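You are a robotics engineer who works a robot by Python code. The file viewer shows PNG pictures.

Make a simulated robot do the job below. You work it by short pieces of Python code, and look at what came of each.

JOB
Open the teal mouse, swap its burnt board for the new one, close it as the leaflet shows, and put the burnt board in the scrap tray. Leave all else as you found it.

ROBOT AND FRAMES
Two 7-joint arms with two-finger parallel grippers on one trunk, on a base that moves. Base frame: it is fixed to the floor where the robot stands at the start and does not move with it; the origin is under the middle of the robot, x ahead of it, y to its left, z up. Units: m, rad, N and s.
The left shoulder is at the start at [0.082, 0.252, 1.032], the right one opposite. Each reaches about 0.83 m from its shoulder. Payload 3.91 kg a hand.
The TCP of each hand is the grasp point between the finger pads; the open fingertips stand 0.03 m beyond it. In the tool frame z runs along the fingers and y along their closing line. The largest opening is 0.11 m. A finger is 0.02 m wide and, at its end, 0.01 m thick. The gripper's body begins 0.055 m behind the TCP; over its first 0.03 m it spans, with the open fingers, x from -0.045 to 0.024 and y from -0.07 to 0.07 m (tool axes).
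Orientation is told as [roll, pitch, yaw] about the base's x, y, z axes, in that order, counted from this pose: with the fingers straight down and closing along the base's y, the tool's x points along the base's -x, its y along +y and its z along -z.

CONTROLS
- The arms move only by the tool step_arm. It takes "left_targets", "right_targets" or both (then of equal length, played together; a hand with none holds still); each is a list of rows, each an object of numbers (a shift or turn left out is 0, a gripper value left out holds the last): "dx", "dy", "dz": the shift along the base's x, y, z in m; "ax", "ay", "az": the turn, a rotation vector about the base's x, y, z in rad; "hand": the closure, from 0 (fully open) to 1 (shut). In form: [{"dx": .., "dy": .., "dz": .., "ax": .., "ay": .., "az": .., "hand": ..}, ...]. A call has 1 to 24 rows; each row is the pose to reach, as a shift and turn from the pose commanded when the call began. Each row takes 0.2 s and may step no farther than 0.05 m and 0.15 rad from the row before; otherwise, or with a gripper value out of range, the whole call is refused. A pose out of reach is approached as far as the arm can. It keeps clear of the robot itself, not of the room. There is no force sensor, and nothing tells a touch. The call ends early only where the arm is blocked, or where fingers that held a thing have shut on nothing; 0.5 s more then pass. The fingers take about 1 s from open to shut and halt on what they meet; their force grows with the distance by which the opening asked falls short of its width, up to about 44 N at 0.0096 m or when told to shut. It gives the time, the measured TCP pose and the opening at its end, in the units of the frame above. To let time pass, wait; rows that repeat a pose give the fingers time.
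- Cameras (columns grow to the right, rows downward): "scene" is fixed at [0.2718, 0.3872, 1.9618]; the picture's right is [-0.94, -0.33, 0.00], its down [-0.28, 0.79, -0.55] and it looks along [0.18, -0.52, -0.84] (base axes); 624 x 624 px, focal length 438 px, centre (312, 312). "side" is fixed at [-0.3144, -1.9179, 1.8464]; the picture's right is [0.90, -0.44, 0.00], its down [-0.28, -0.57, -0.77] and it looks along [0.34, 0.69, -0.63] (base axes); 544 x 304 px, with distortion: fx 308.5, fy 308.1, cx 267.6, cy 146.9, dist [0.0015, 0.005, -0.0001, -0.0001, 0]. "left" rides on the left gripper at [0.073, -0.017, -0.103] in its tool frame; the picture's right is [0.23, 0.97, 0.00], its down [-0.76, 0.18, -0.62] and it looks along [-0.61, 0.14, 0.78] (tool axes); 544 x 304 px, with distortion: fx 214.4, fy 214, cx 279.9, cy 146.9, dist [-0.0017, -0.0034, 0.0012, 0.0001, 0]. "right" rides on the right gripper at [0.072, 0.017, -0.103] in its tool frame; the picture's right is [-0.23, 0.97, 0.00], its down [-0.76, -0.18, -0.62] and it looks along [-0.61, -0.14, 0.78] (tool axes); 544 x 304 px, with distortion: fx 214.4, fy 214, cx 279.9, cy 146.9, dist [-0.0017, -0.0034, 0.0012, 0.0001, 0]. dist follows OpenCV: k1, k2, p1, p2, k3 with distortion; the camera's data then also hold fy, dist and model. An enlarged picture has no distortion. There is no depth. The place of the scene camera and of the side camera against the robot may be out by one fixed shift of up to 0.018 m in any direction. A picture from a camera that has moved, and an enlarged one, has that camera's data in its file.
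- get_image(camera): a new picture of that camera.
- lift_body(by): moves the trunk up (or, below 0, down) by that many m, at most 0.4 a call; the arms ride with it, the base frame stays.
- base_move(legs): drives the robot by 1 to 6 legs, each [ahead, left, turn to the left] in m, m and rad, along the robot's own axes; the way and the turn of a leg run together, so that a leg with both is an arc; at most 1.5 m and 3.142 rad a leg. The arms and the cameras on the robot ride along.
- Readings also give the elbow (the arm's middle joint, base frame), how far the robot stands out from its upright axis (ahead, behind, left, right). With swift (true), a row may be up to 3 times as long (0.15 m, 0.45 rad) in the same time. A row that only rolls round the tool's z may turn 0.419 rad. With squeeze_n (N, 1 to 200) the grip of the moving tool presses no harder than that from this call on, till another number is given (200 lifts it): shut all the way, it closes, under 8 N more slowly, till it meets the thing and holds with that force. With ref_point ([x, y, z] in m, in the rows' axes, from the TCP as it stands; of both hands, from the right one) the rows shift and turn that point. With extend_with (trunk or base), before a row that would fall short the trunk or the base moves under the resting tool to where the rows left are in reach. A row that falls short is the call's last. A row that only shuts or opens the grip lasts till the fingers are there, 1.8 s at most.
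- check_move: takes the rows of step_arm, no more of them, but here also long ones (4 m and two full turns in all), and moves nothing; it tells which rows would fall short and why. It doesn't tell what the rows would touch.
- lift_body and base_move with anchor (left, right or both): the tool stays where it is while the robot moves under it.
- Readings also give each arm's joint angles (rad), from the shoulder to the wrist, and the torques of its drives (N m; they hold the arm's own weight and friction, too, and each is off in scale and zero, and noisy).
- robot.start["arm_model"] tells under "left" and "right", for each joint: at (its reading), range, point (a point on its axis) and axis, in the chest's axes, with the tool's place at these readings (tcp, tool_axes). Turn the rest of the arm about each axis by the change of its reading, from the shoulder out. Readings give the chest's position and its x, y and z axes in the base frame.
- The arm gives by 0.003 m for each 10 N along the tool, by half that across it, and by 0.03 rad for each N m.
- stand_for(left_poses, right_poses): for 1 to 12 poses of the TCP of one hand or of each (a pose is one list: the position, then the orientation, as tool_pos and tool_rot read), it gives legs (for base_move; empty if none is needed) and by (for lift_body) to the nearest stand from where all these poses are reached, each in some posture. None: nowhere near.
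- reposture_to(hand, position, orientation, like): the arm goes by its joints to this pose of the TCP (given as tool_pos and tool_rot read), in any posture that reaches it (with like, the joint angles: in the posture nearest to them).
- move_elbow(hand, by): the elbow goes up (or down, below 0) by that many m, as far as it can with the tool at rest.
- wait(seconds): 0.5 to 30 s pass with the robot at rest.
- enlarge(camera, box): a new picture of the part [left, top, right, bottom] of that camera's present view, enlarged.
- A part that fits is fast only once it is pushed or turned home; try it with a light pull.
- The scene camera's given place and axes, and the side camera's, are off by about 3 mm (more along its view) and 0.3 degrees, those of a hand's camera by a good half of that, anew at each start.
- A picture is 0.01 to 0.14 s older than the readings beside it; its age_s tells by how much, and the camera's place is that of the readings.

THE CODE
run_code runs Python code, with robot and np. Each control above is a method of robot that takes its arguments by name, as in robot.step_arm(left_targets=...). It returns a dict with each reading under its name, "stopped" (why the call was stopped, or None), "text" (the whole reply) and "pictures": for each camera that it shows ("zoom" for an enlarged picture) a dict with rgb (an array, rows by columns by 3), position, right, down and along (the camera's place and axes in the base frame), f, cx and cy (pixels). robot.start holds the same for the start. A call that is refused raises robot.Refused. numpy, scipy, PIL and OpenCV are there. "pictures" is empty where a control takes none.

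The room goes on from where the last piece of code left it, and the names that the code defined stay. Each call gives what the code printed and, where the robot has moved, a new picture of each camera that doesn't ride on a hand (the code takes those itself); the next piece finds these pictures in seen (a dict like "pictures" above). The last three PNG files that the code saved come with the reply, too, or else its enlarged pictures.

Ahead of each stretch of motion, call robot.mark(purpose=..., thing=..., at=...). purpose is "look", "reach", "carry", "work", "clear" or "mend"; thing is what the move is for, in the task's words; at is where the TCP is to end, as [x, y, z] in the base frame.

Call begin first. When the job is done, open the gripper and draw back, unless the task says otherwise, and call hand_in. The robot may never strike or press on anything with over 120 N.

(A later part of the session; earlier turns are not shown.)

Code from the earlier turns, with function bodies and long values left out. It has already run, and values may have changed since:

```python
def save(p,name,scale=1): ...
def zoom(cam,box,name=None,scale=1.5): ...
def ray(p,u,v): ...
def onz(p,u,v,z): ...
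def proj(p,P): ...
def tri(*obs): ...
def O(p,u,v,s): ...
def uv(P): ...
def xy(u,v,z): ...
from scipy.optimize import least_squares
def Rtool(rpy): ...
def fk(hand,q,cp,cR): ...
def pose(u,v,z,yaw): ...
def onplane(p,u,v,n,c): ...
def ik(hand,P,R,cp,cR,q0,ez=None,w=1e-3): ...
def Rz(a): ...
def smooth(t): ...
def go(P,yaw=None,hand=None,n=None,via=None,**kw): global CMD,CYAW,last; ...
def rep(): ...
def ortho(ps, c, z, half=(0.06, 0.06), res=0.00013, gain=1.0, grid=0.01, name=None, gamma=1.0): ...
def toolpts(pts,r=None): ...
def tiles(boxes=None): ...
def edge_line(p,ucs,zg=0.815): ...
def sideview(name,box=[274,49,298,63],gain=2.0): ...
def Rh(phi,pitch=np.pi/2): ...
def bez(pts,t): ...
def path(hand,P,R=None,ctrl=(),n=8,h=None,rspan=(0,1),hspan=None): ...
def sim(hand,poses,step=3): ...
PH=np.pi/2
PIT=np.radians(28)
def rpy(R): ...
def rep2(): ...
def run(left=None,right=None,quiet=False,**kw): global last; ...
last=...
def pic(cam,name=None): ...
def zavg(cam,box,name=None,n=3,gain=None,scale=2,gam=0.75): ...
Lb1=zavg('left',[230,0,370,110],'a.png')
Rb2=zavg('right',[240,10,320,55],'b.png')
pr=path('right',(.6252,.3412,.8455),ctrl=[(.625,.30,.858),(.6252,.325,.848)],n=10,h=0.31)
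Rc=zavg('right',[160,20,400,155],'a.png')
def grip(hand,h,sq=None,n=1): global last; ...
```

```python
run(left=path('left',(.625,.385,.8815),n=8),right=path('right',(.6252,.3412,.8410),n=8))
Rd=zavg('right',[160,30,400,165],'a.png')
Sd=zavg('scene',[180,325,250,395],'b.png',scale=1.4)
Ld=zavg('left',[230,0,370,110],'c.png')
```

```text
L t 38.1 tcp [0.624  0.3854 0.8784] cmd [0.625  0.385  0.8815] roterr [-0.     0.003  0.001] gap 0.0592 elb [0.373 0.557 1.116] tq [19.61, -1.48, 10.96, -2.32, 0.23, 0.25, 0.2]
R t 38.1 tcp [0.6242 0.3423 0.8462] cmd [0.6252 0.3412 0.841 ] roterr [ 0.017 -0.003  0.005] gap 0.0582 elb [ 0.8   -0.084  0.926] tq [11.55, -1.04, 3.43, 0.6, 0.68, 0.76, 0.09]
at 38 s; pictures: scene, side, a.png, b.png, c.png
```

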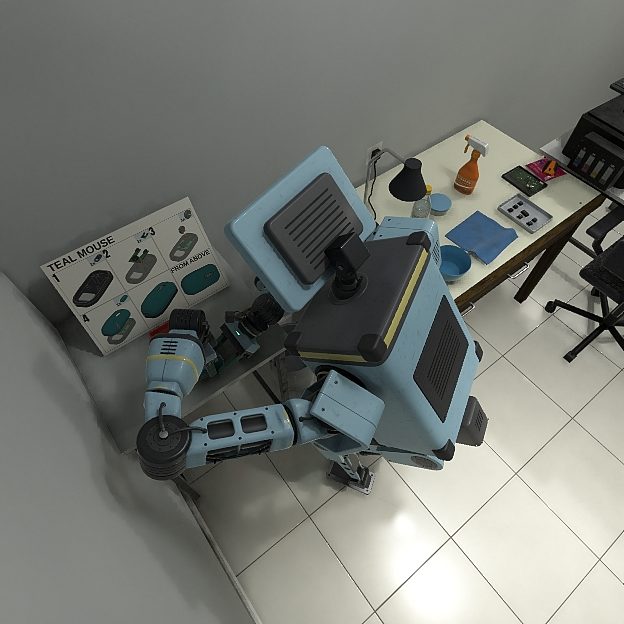

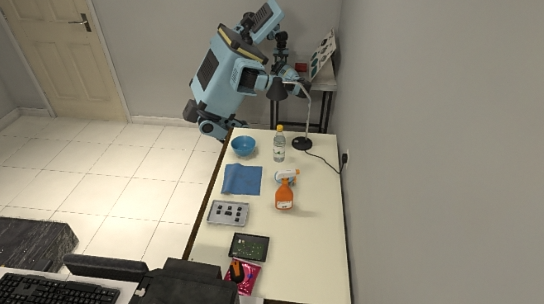

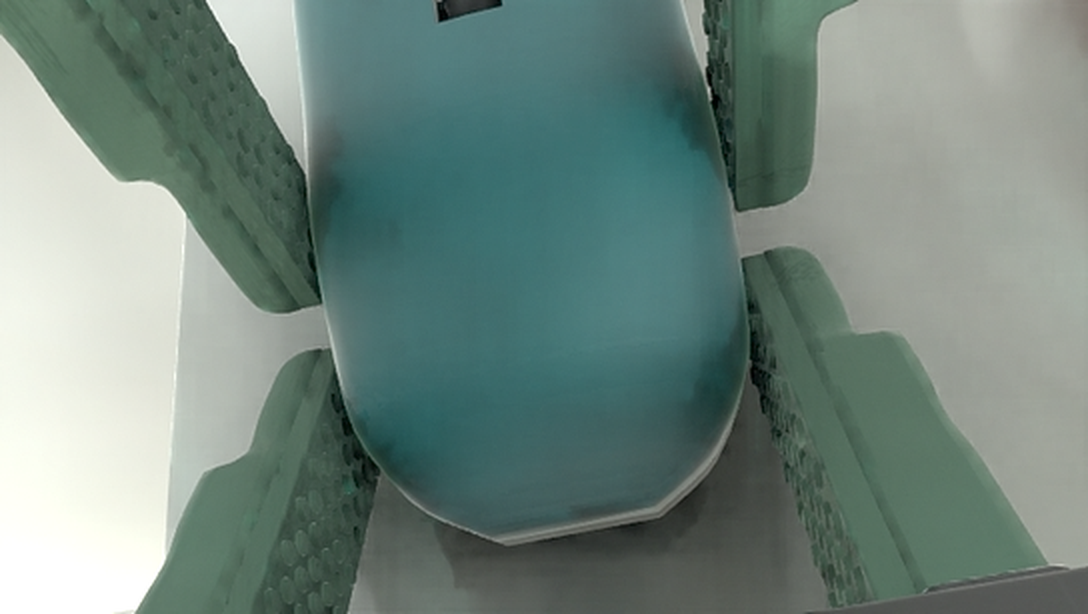

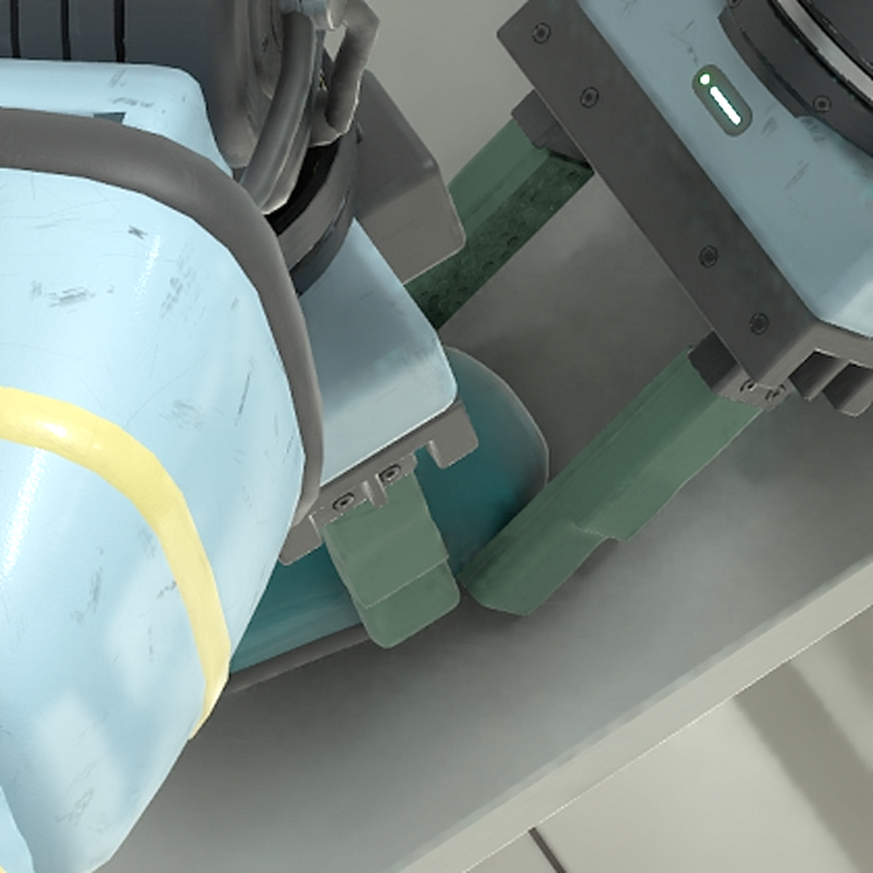

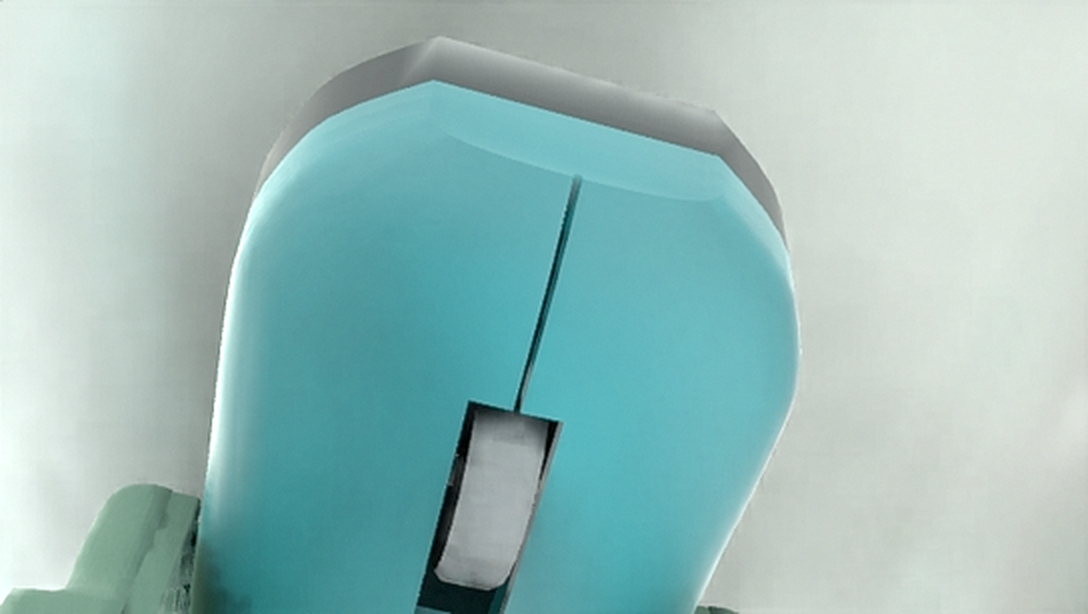

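```python
robot.mark(purpose='mend',thing='teal mouse',at=[float(x) for x in xy(.625,.385,.865)])
run(left=path('left',(.625,.385,.8645),n=9),right=path('right',(.6252,.338,.850),ctrl=[(.6252,.3412,.850)],n=9,h=0.33))
Sd=zavg('scene',[180,325,250,395],'b.png',scale=1.4)
Le=zavg('left',[230,0,370,110],'c.png')
Re=zavg('right',[160,20,400,155],'a.png')
```

```text
L t 40.5 tcp [0.6247 0.3854 0.8638] cmd [0.625  0.385  0.8645] roterr [-0.005  0.003  0.001] gap 0.0592 elb [0.373 0.556 1.113] tq [14.44, -2.32, 6.88, -0.83, 0.03, -0.11, 0.19]
R t 40.5 tcp [0.6247 0.3376 0.8489] cmd [0.6252 0.338  0.85  ] roterr [-0.003  0.001  0.004] gap 0.0743 elb [ 0.8   -0.084  0.932] tq [15.29, -2.12, 8.61, 2.44, -0.57, -0.41, 0.06]
at 41 s; pictures: scene, side, b.png, c.png, a.png
```

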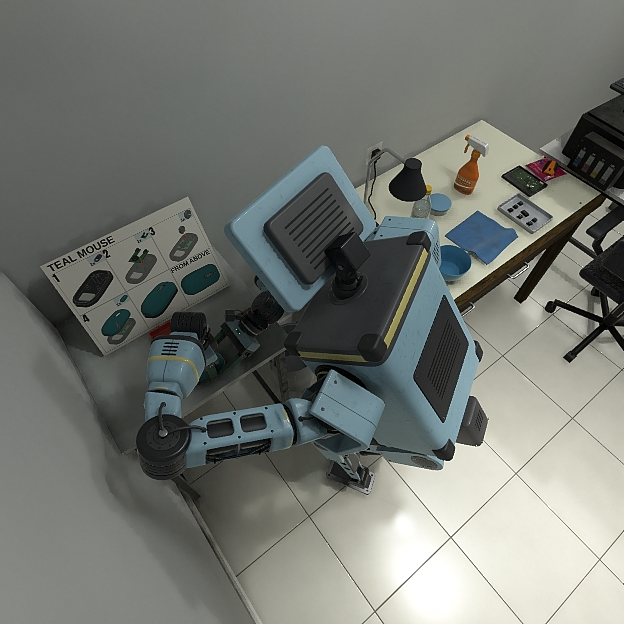

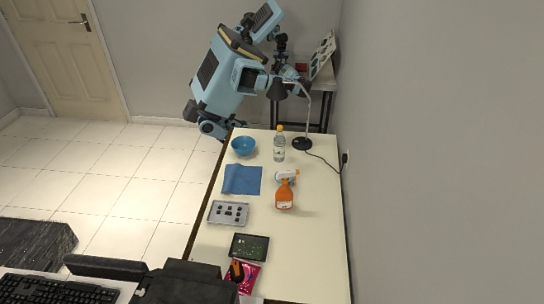

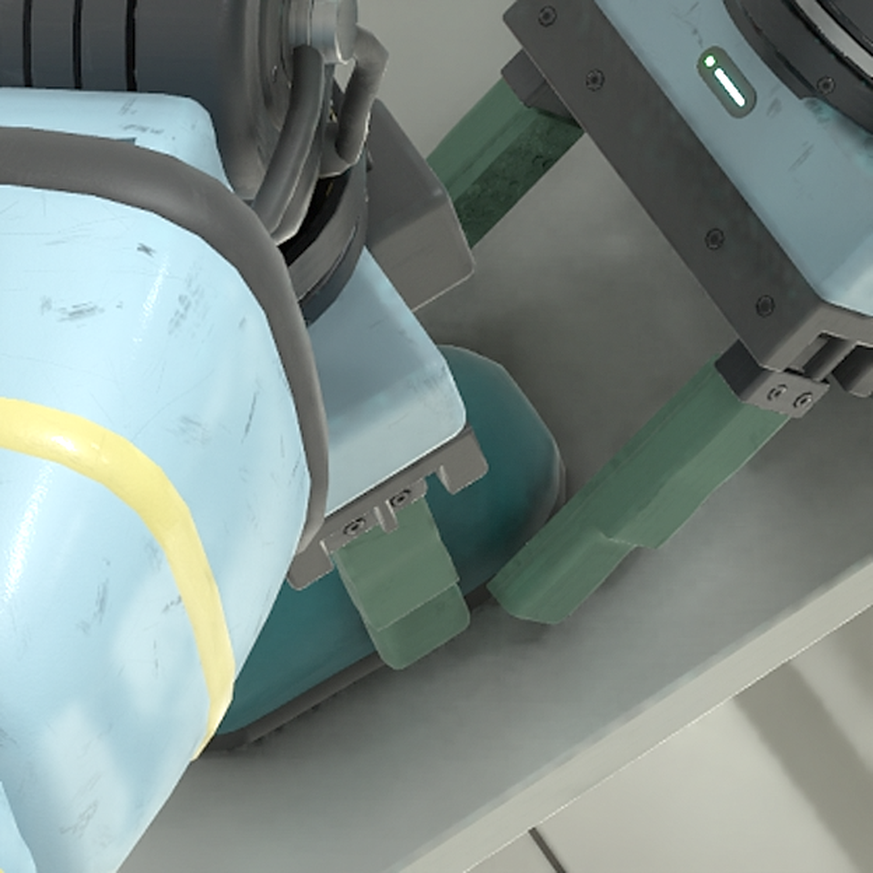

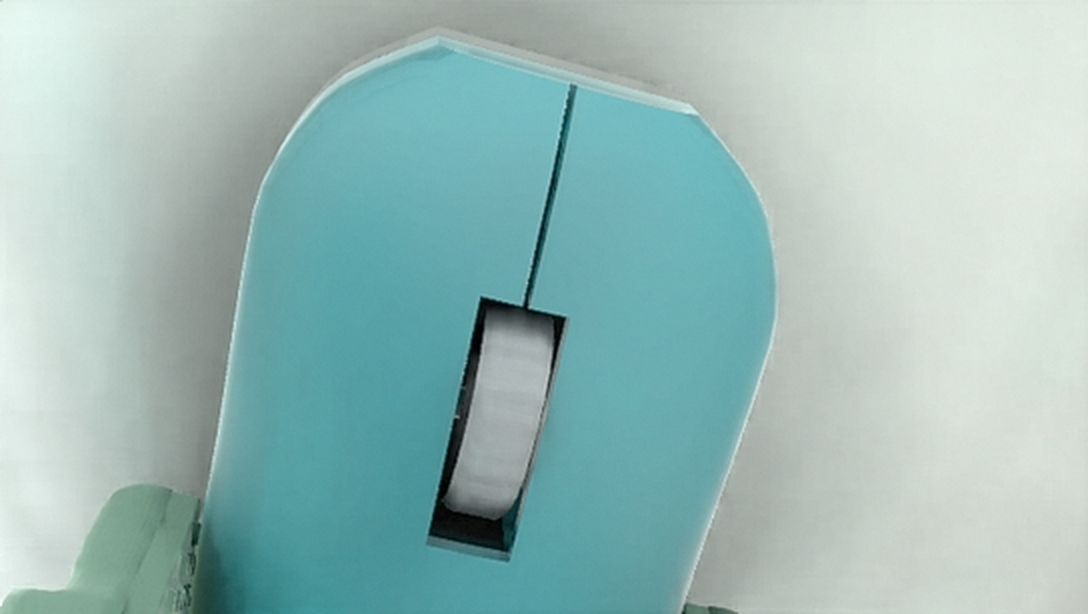

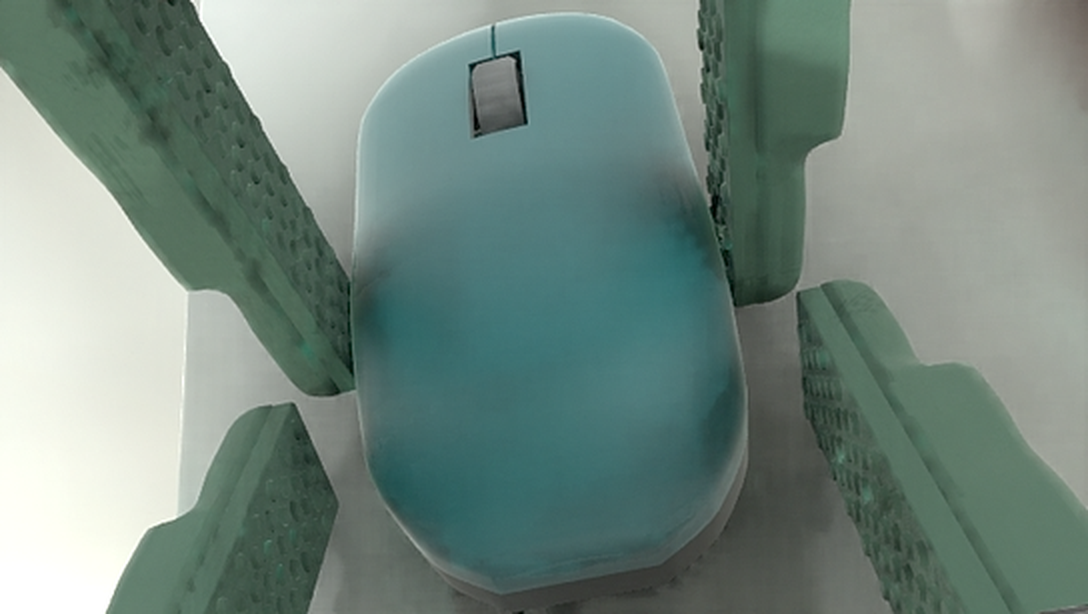

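```python
rays=[ray(Lb1,478/2,514/2),ray(Rb2,460/2,196/2)]
def f(x):
    out=[]
    for o,d in rays:
        o=uv(o)[1:];d=uv(d)[1:];d=d/np.linalg.norm(d);c=np.array([.4165,x[0]])-o
        out.append(abs(c[0]*d[1]-c[1]*d[0])-x[1])
    return out
print(least_squares(f,[.84,.011]).x)
P2=np.radians(18)
def tcp_for_corner(u,v,z,p): return (u,v-0.03*np.cos(p)+0.01*np.sin(p),z+0.03*np.sin(p)+0.01*np.cos(p))
HOV=tcp_for_corner(.6248,.418,.862,P2); print(HOV)
pl=path('left',(.625,.411,.863),n=12)
pr=path('right',HOV,Rh(PH,P2),ctrl=[(.625,.338,.89),(.625,.345,.892)],n=12)
sim('right',pr[1],2)
for p,R in pr[1]: print(uv(p+R@[-.01,0,.03]))
print(robot.check_move(left_targets=pl[0],right_targets=pr[0])['text'])
```

```text
[0.8412 0.0118]
(0.6248, np.float64(0.3925584744548949), np.float64(0.8807810749942))
right 1 [0.6252 0.3381 0.8583] 0.0 elb [ 0.802 -0.084  0.933] wr [0.625 0.169 0.945] low [0.565 0.36  0.836] [ 1.86  0.22 -1.57  2.01 -2.72  0.87  1.01]
right 3 [0.6251 0.34   0.8739] 0.0 elb [ 0.803 -0.083  0.937] wr [0.625 0.168 0.955] low [0.565 0.363 0.852] [ 1.87  0.22 -1.55  2.02 -2.73  0.87  1.01]
right 5 [0.625  0.3474 0.8846] 0.0 elb [ 0.801 -0.08   0.935] wr [0.625 0.173 0.959] low [0.565 0.371 0.864] [ 1.86  0.21 -1.53  2.01 -2.76  0.85  1.02]
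right 7 [0.6249 0.3632 0.8864] 0.0 elb [ 0.795 -0.071  0.927] wr [0.625 0.185 0.953] low [0.555 0.296 0.864] [ 1.84  0.17 -1.52  1.96 -2.81  0.82  1.03]
right 9 [0.6248 0.3826 0.883 ] 0.0 elb [ 0.786 -0.059  0.919] wr [0.625 0.203 0.944] low [0.555 0.316 0.858] [ 1.81  0.13 -1.52  1.89 -2.85  0.77  1.03]
right 11 [0.6248 0.3926 0.8808] 0.0 elb [ 0.779 -0.054  0.908] wr [0.625 0.212 0.939] low [0.555 0.326 0.855] [ 1.78  0.11 -1.49  1.85 -2.86  0.76  0.99]
[0.6252 0.3599 0.8295]
[0.6252 0.3602 0.8356]
[0.6251 0.3611 0.8438]
[0.6251 0.3628 0.852 ]
[0.625  0.366  0.8589]
[0.625  0.3712 0.8637]
[0.625  0.3785 0.8661]
[0.6249 0.3877 0.8665]
[0.6249 0.398  0.8655]
[0.6248 0.4078 0.8639]
[0.6248 0.4152 0.8626]
[0.6248 0.418  0.862 ]
every row is in reach
at 41 s; pictures: scene, side
```

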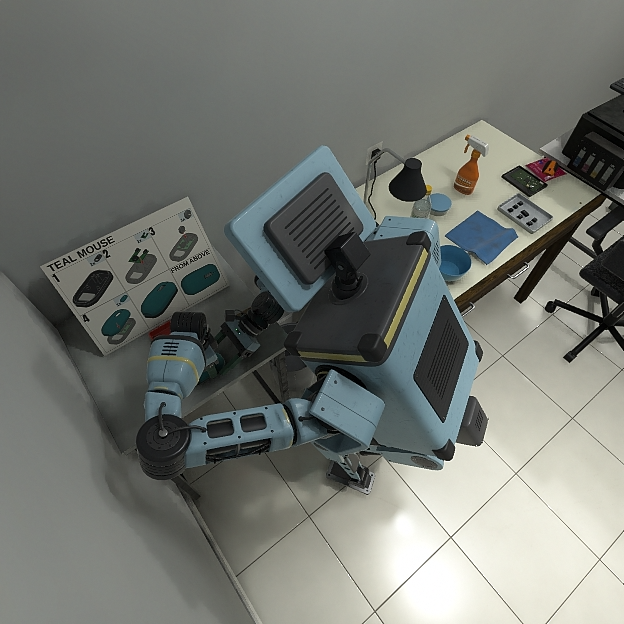

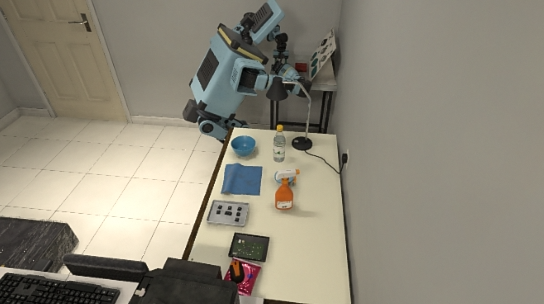

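```python
P2=np.radians(20); PH2=np.radians(96); RW=Rh(PH2,P2)
def tcpc(u,v,z,R): return tuple(uv(xy(u,v,z)-R@np.array([-.01,0,.03])))
robot.mark(purpose='reach',thing='shell and base of the teal mouse',at=[float(x) for x in xy(.625,.411,.863)])
pl=path('left',(.625,.411,.8630),n=5,h=0.36)
hold=[dict(hand=0.36)]*3
pl=(hold+pl[0]+[pl[0][-1],dict(pl[0][-1],hand=1.0)],pl[1])
pr=path('right',tcpc(.627,.380,.866,RW),RW,ctrl=[(.627,.338,.886)],n=10,h=1,hspan=0.75)
run(left=pl,right=pr,squeeze_n=30)
last=robot.step_arm(left_targets=[dict(hand=1.0)],right_targets=[dict(hand=1.0)]) if (last['right_finger_gap']>0.01 or last['left_finger_gap']>0.061) else last
pr=path('right',tcpc(.6250,.418,.859,RW),ctrl=[tcpc(.625,.41,.866,RW)],n=6)
print(robot.check_move(right_targets=pr[0])['text'])
run(right=pr)
Lf=zavg('left',[210,40,370,150],'c.png')
Rf=zavg('right',[180,60,380,172],'a.png')
Sd=zavg('scene',[170,325,240,395],'b.png',scale=1.4)
```

```text
L t 43.5 tcp [0.6243 0.4103 0.8626] cmd [0.625 0.411 0.863] roterr [-0.001 -0.002  0.003] gap 0.0572 elb [0.359 0.564 1.104] tq [15.9, -2.29, 7.86, -1.23, 0.04, -0.01, 0.19]
R t 43.5 tcp [0.6296 0.3562 0.8851] cmd [0.6296 0.3554 0.8857] roterr [-0.002 -0.002  0.001] gap 0.0251 elb [ 0.806 -0.086  0.935] tq [16.5, -2.67, 9.26, 2.53, -0.48, -0.37, 0.11]
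every row is in reach
L t 45.7 tcp [0.6243 0.4103 0.8626] cmd [0.625 0.411 0.863] roterr [ 0.001 -0.002  0.003] gap 0.0572 elb [0.363 0.563 1.106] tq [15.87, -2.62, 7.75, -1.19, 0.09, 0.03, 0.21]
R t 45.7 tcp [0.6269 0.3924 0.8785] cmd [0.6276 0.3934 0.8787] roterr [-0.002 -0.002  0.002] gap 0.0 elb [ 0.794 -0.054  0.942] tq [17.04, -3.13, 8.99, 2.56, -0.47, -0.42, 0.09]
at 46 s; pictures: scene, side, c.png, a.png, b.png
```

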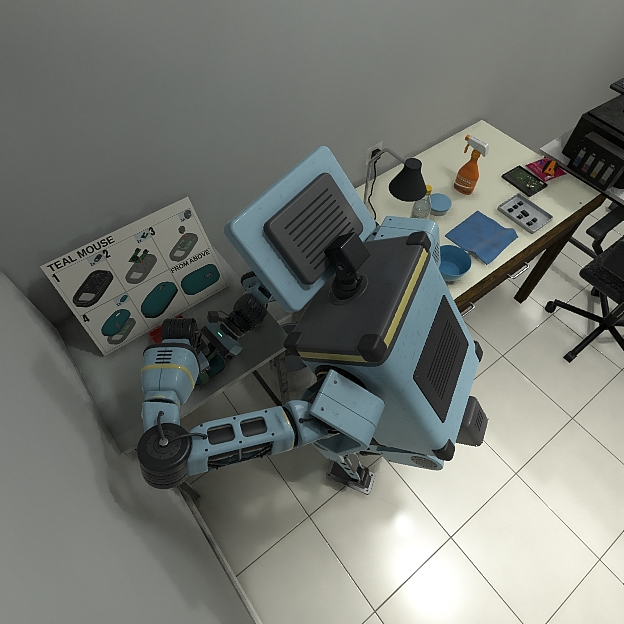

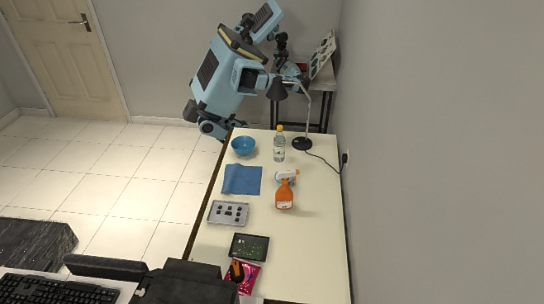

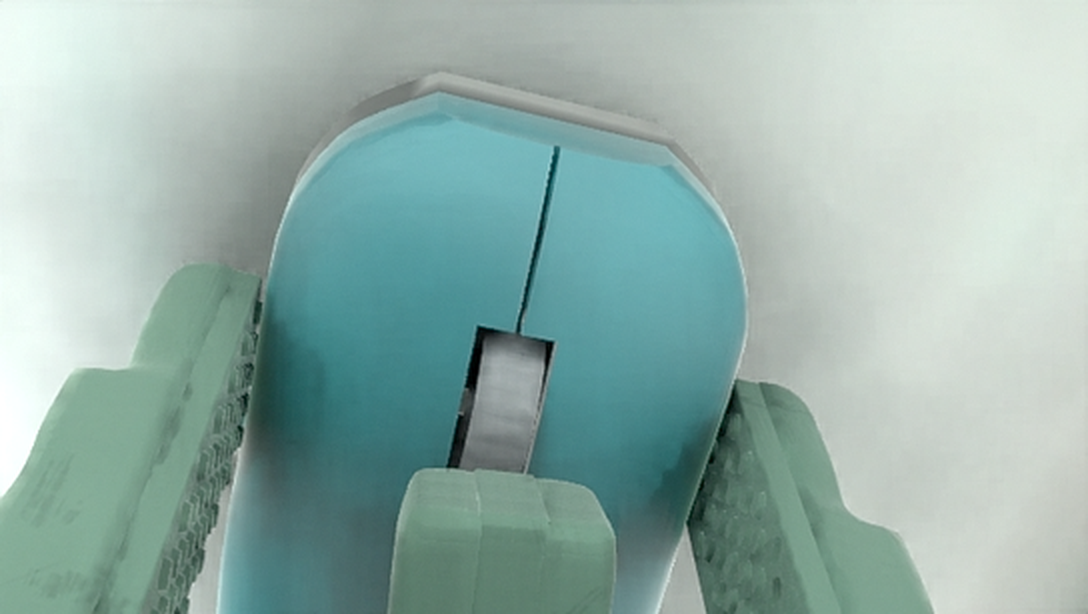

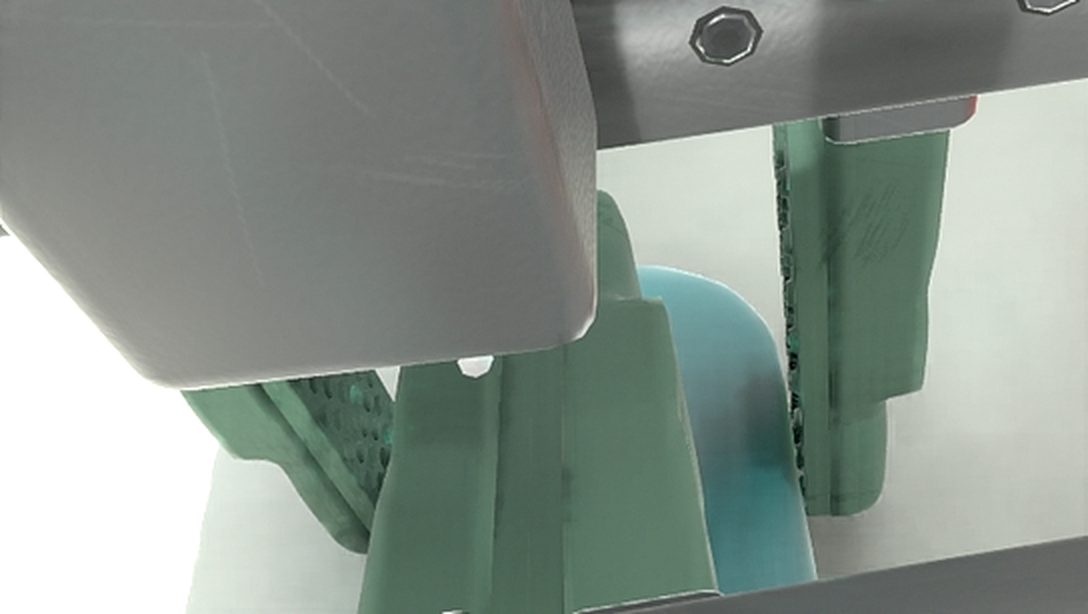

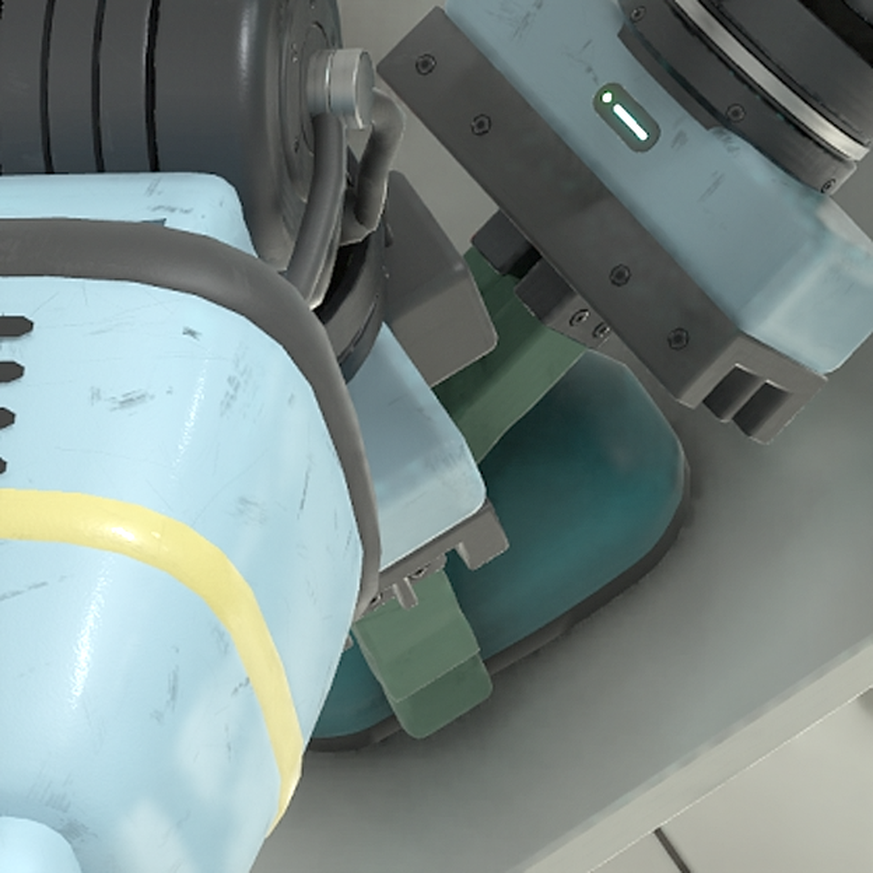

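```python
for z_ in (.856,.859,.862): print(uv(onz(Lf,508/2,473/2,z_)))
print('slot front',uv(onz(Lf,477/2,325/2,.8472)),uv(onz(Lf,555/2,341/2,.8472)))
```

```text
[0.6256 0.4155 0.856 ]
[0.6251 0.4173 0.859 ]
[0.6246 0.4192 0.862 ]
slot front [0.6193 0.4276 0.8472] [0.628  0.4277 0.8472]
at 46 s; pictures: none, as the robot has not moved
```

```python
robot.mark(purpose='work',thing='shell of the teal mouse',at=[float(x) for x in xy(.625,.411,.871)])
run(right=path('right',tcpc(.6242,.418,.846,RW),n=6))
Lf0=zavg('left',[210,40,370,150],'a.png')
run(left=path('left',(.625,.411,.8695),n=6))
Lf=zavg('left',[210,40,370,150],'c.png')
Sd=zavg('scene',[170,325,240,395],'b.png',scale=1.4)
```

```text
L t 47.1 tcp [0.6243 0.4103 0.8625] cmd [0.625 0.411 0.863] roterr [-0.001 -0.002  0.003] gap 0.0572 elb [0.363 0.563 1.106] tq [15.92, -2.37, 8.37, -1.14, 0.04, -0.03, 0.18]
R t 47.1 tcp [0.6266 0.3941 0.8707] cmd [0.6268 0.3934 0.8657] roterr [ 0.013 -0.004 -0.   ] gap 0.0 elb [ 0.791 -0.055  0.93 ] tq [11.53, -2.27, 2.81, 2.24, 0.66, 0.57, 0.08]
L t 48.6 tcp [0.6241 0.4108 0.8651] cmd [0.625  0.411  0.8695] roterr [-0.001 -0.002  0.003] gap 0.0572 elb [0.36  0.564 1.109] tq [19.03, -1.93, 9.97, -1.74, -0.17, 0.14, 0.24]
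R t 48.6 tcp [0.6263 0.3937 0.8703] cmd [0.6268 0.3934 0.8657] roterr [ 0.014 -0.002  0.002] gap 0.0 elb [ 0.791 -0.058  0.928] tq [13.1, -1.04, 3.14, 1.92, 0.62, 0.83, 0.01]
at 49 s; pictures: scene, side, a.png, c.png, b.png
```

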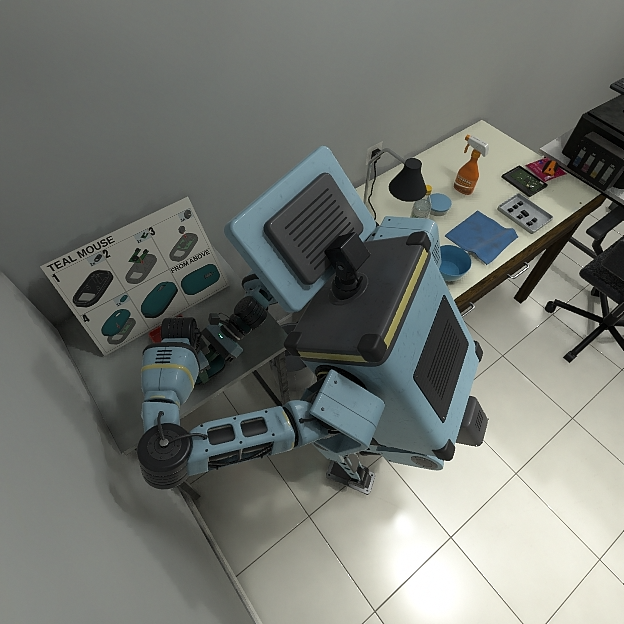

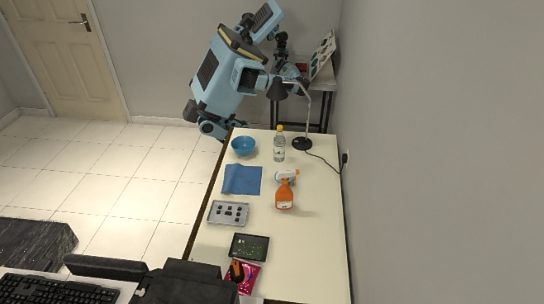

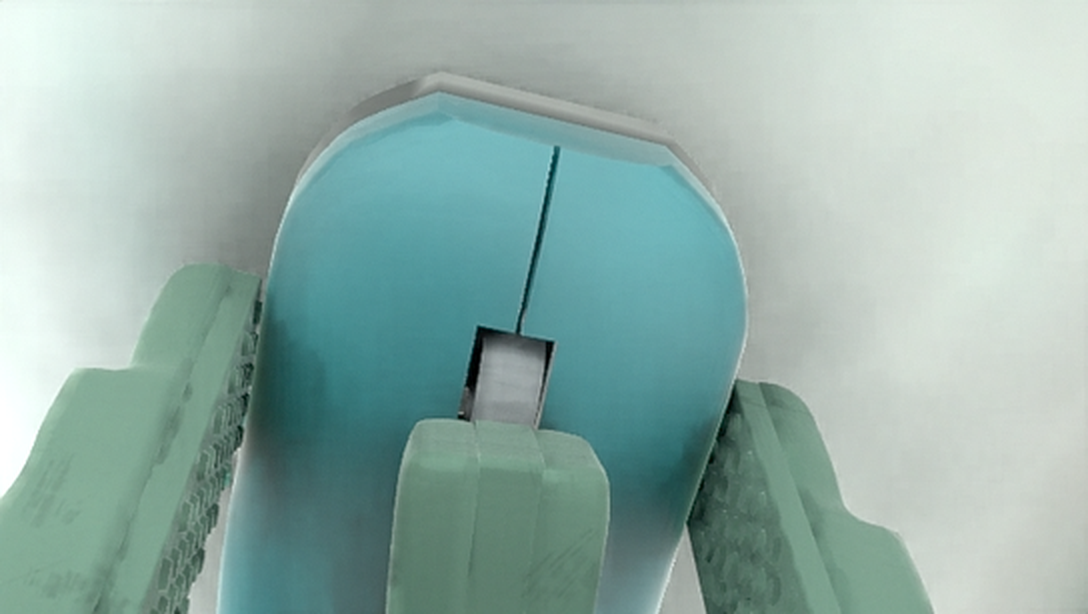

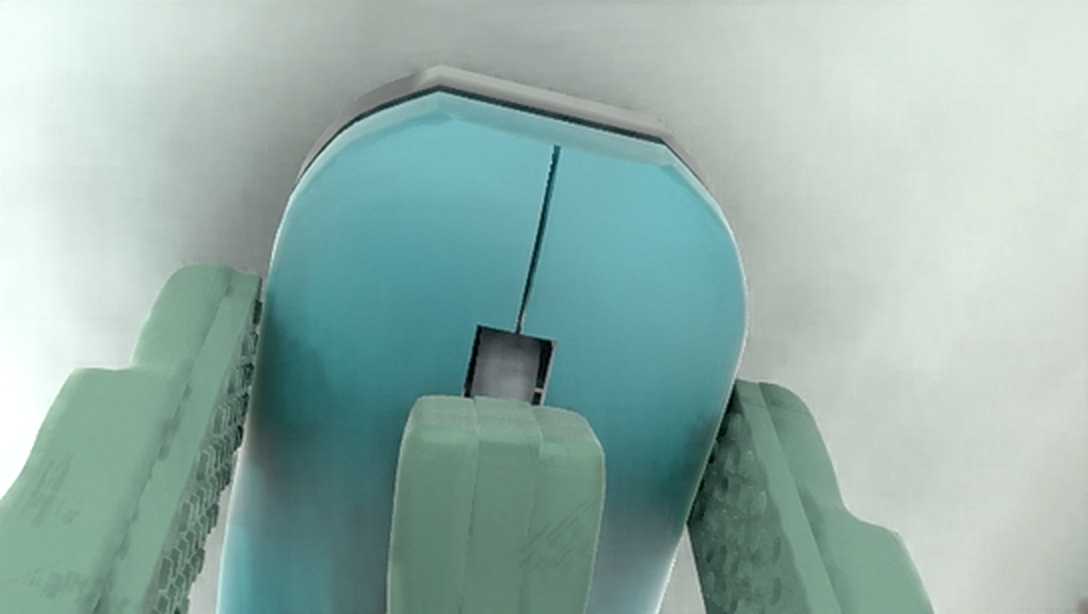

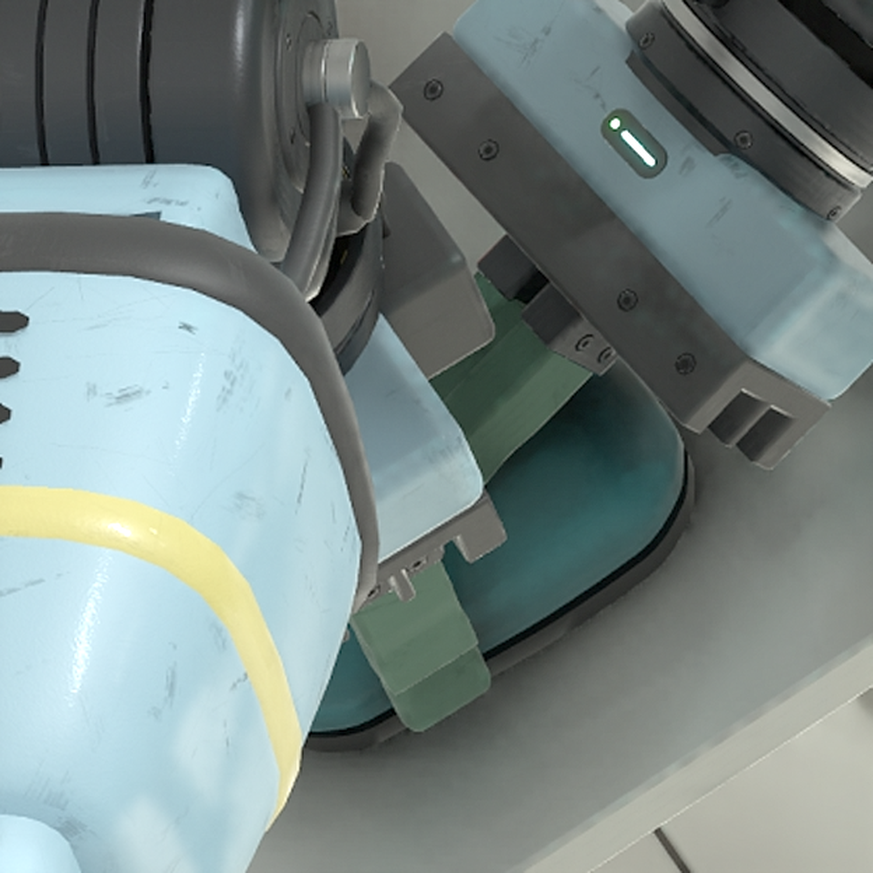

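```python
Z_SHELL_SEAT=0.8626; shell_ref=Lf0
robot.mark(purpose='work',thing='shell of the teal mouse',at=[float(x) for x in xy(.625,.411,.875)])
run(left=path('left',(.625,.411,.875),n=7),right=path('right',tcpc(.627,.39,.878,RW),ctrl=[tcpc(.6242,.418,.875,RW)],n=7))
Lf=zavg('left',[210,40,370,150],'c.png')
Sd=zavg('scene',[170,325,240,395],'b.png',scale=1.4)
```

```text
L t 50.3 tcp [0.6252 0.4104 0.8743] cmd [0.625 0.411 0.875] roterr [-0.001 -0.002  0.003] gap 0.0572 elb [0.361 0.564 1.11 ] tq [16.33, -2.42, 7.95, -1.23, 0.14, 0.08, 0.19]
R t 50.3 tcp [0.6299 0.3647 0.8982] cmd [0.6296 0.3654 0.8977] roterr [-0.003 -0.002  0.001] gap 0.0 elb [ 0.804 -0.08   0.95 ] tq [17.28, -2.5, 8.51, 1.88, -0.42, -0.46, 0.04]
at 50 s; pictures: scene, side, c.png, b.png
```

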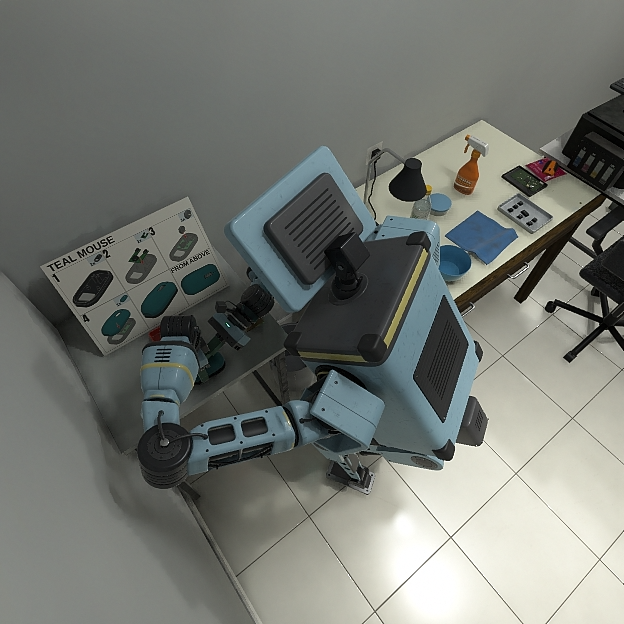

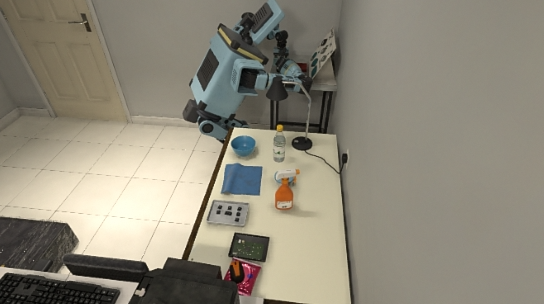

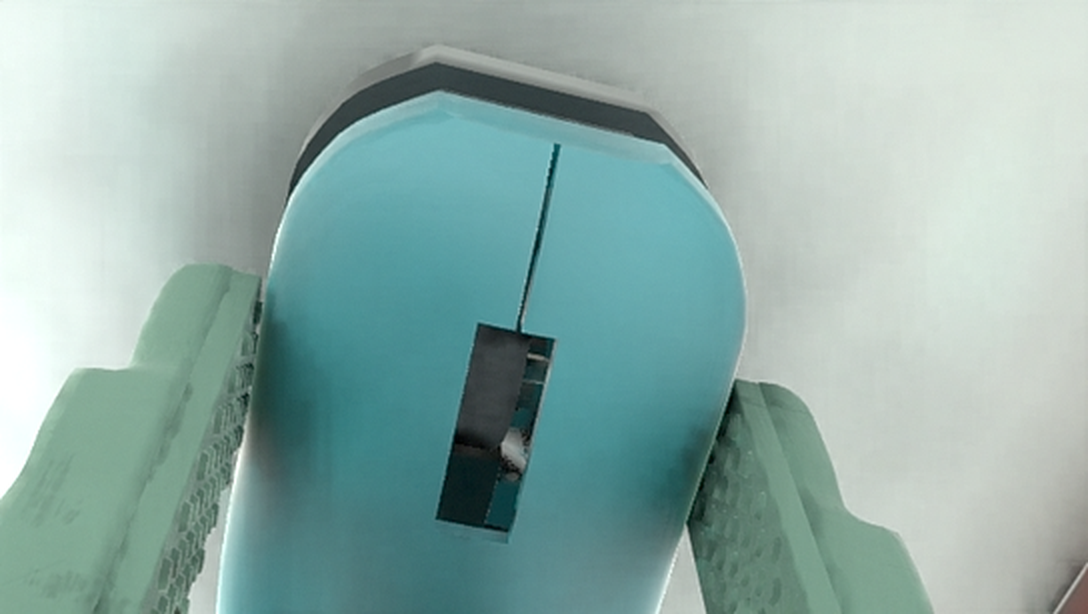

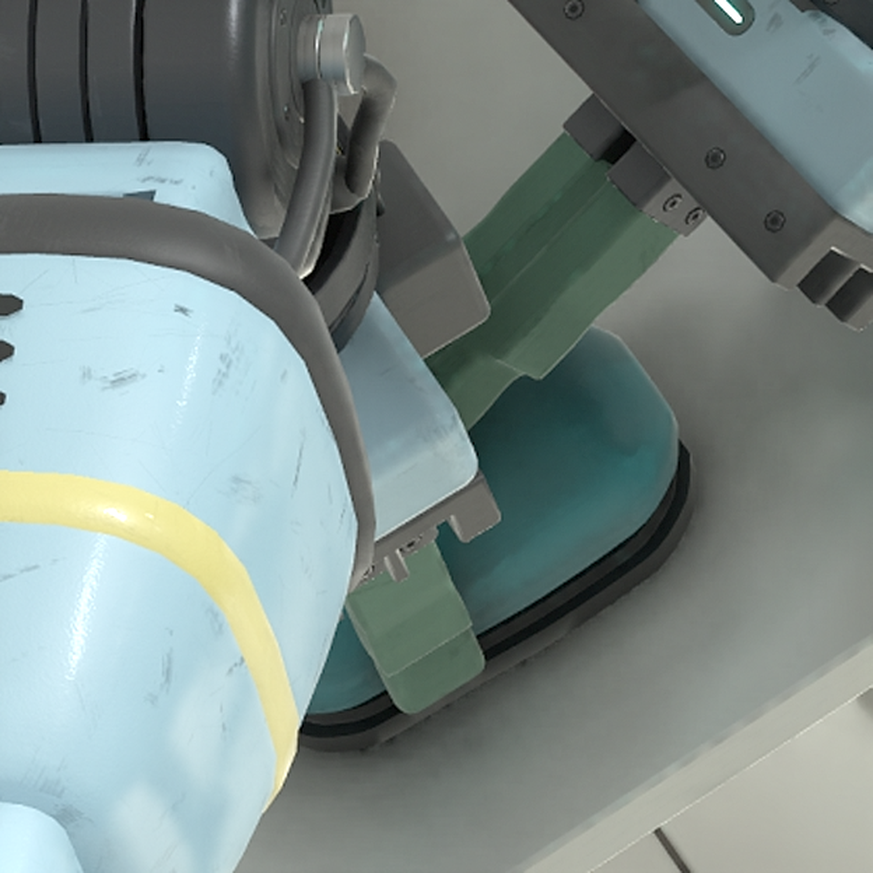

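```python
RB=Rh(PH,PIT)
PARK=(.625,.548,.8538)
robot.mark(purpose='carry',thing='shell of the teal mouse',at=[float(x) for x in xy(*PARK)])
pl=path('left',PARK,ctrl=[(.625,.411,.905),(.625,.411,.92),(.625,.48,.925),(.625,.548,.915),(.625,.548,.885),(.625,.548,.865)],n=20)
pr=path('right',tcpc(.624,.355,.875,RB),RB,ctrl=[tcpc(.627,.385,.925,RW),tcpc(.625,.35,.93,RW),tcpc(.625,.35,.90,RB)],n=20,h=0.31,hspan=0.35)
for (p,_),(q,R) in zip(pl[1],pr[1]):
    a=uv(p); print('tail v %.3f bottom %.3f top %.3f'%(a[1]-.071,a[2]-.0333,a[2]-.006),uv(q+R@[-.01,0,.03]))
print(robot.check_move(left_targets=pl[0],right_targets=pr[0])['text'])
```

```text
tail v 0.340 bottom 0.843 top 0.871 [0.627  0.3898 0.8793]
tail v 0.340 bottom 0.847 top 0.875 [0.6271 0.3892 0.883 ]
tail v 0.340 bottom 0.853 top 0.881 [0.6271 0.388  0.8883]
tail v 0.342 bottom 0.860 top 0.888 [0.6272 0.386  0.8945]
tail v 0.347 bottom 0.867 top 0.895 [0.6272 0.3831 0.9009]
tail v 0.355 bottom 0.873 top 0.901 [0.6271 0.3792 0.9066]
tail v 0.369 bottom 0.878 top 0.905 [0.6269 0.3748 0.9111]
tail v 0.386 bottom 0.880 top 0.908 [0.6267 0.37   0.9139]
tail v 0.407 bottom 0.880 top 0.907 [0.6264 0.3653 0.9149]
tail v 0.427 bottom 0.876 top 0.904 [0.6261 0.3611 0.9139]
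tail v 0.445 bottom 0.870 top 0.898 [0.6257 0.3577 0.9112]
tail v 0.459 bottom 0.862 top 0.890 [0.6253 0.3553 0.9071]
tail v 0.468 bottom 0.853 top 0.881 [0.625  0.3538 0.902 ]
tail v 0.474 bottom 0.845 top 0.872 [0.6247 0.3532 0.8965]
tail v 0.476 bottom 0.837 top 0.864 [0.6244 0.3532 0.8909]
tail v 0.477 bottom 0.831 top 0.858 [0.6243 0.3535 0.8857]
tail v 0.477 bottom 0.826 top 0.853 [0.6241 0.3541 0.8813]
tail v 0.477 bottom 0.823 top 0.850 [0.6241 0.3545 0.8779]
tail v 0.477 bottom 0.821 top 0.848 [0.624  0.3549 0.8757]
tail v 0.477 bottom 0.821 top 0.848 [0.624 0.355 0.875]
every row is in reach
at 50 s; pictures: scene, side
```

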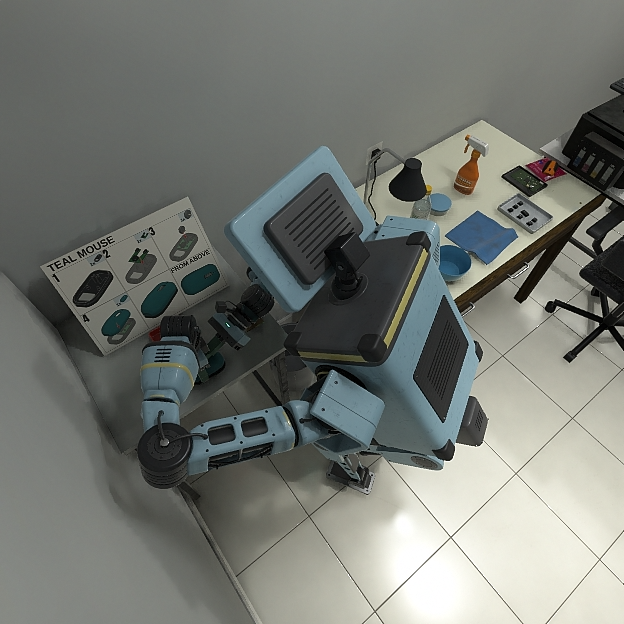

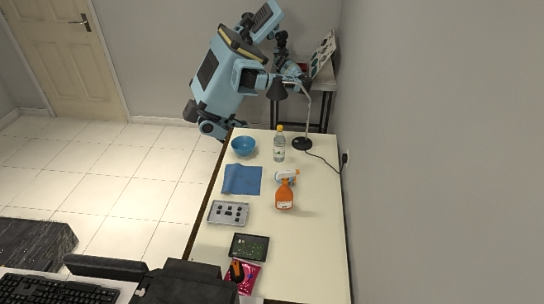

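```python
run(left=pl,right=pr)
Lp=zavg('left',[210,40,370,150],'c.png')
Rg=zavg('right',[200,10,380,150],'a.png')
Sg=zavg('scene',[175,343,235,403],'b.png',scale=1.5)
```

```text
L t 54.6 tcp [0.6242 0.5473 0.8537] cmd [0.625  0.548  0.8538] roterr [-0.001 -0.002  0.003] gap 0.0572 elb [0.32  0.575 1.088] tq [15.73, -2.98, 8.39, -0.8, 0.01, -0.09, 0.22]
R t 54.6 tcp [0.624  0.334  0.8982] cmd [0.624  0.3332 0.8979] roterr [ 0.004 -0.002  0.008] gap 0.076 elb [ 0.813 -0.078  0.969] tq [16.07, -2.33, 8.84, 1.63, -0.57, -0.39, 0.05]
at 55 s; pictures: scene, side, c.png, a.png, b.png
```

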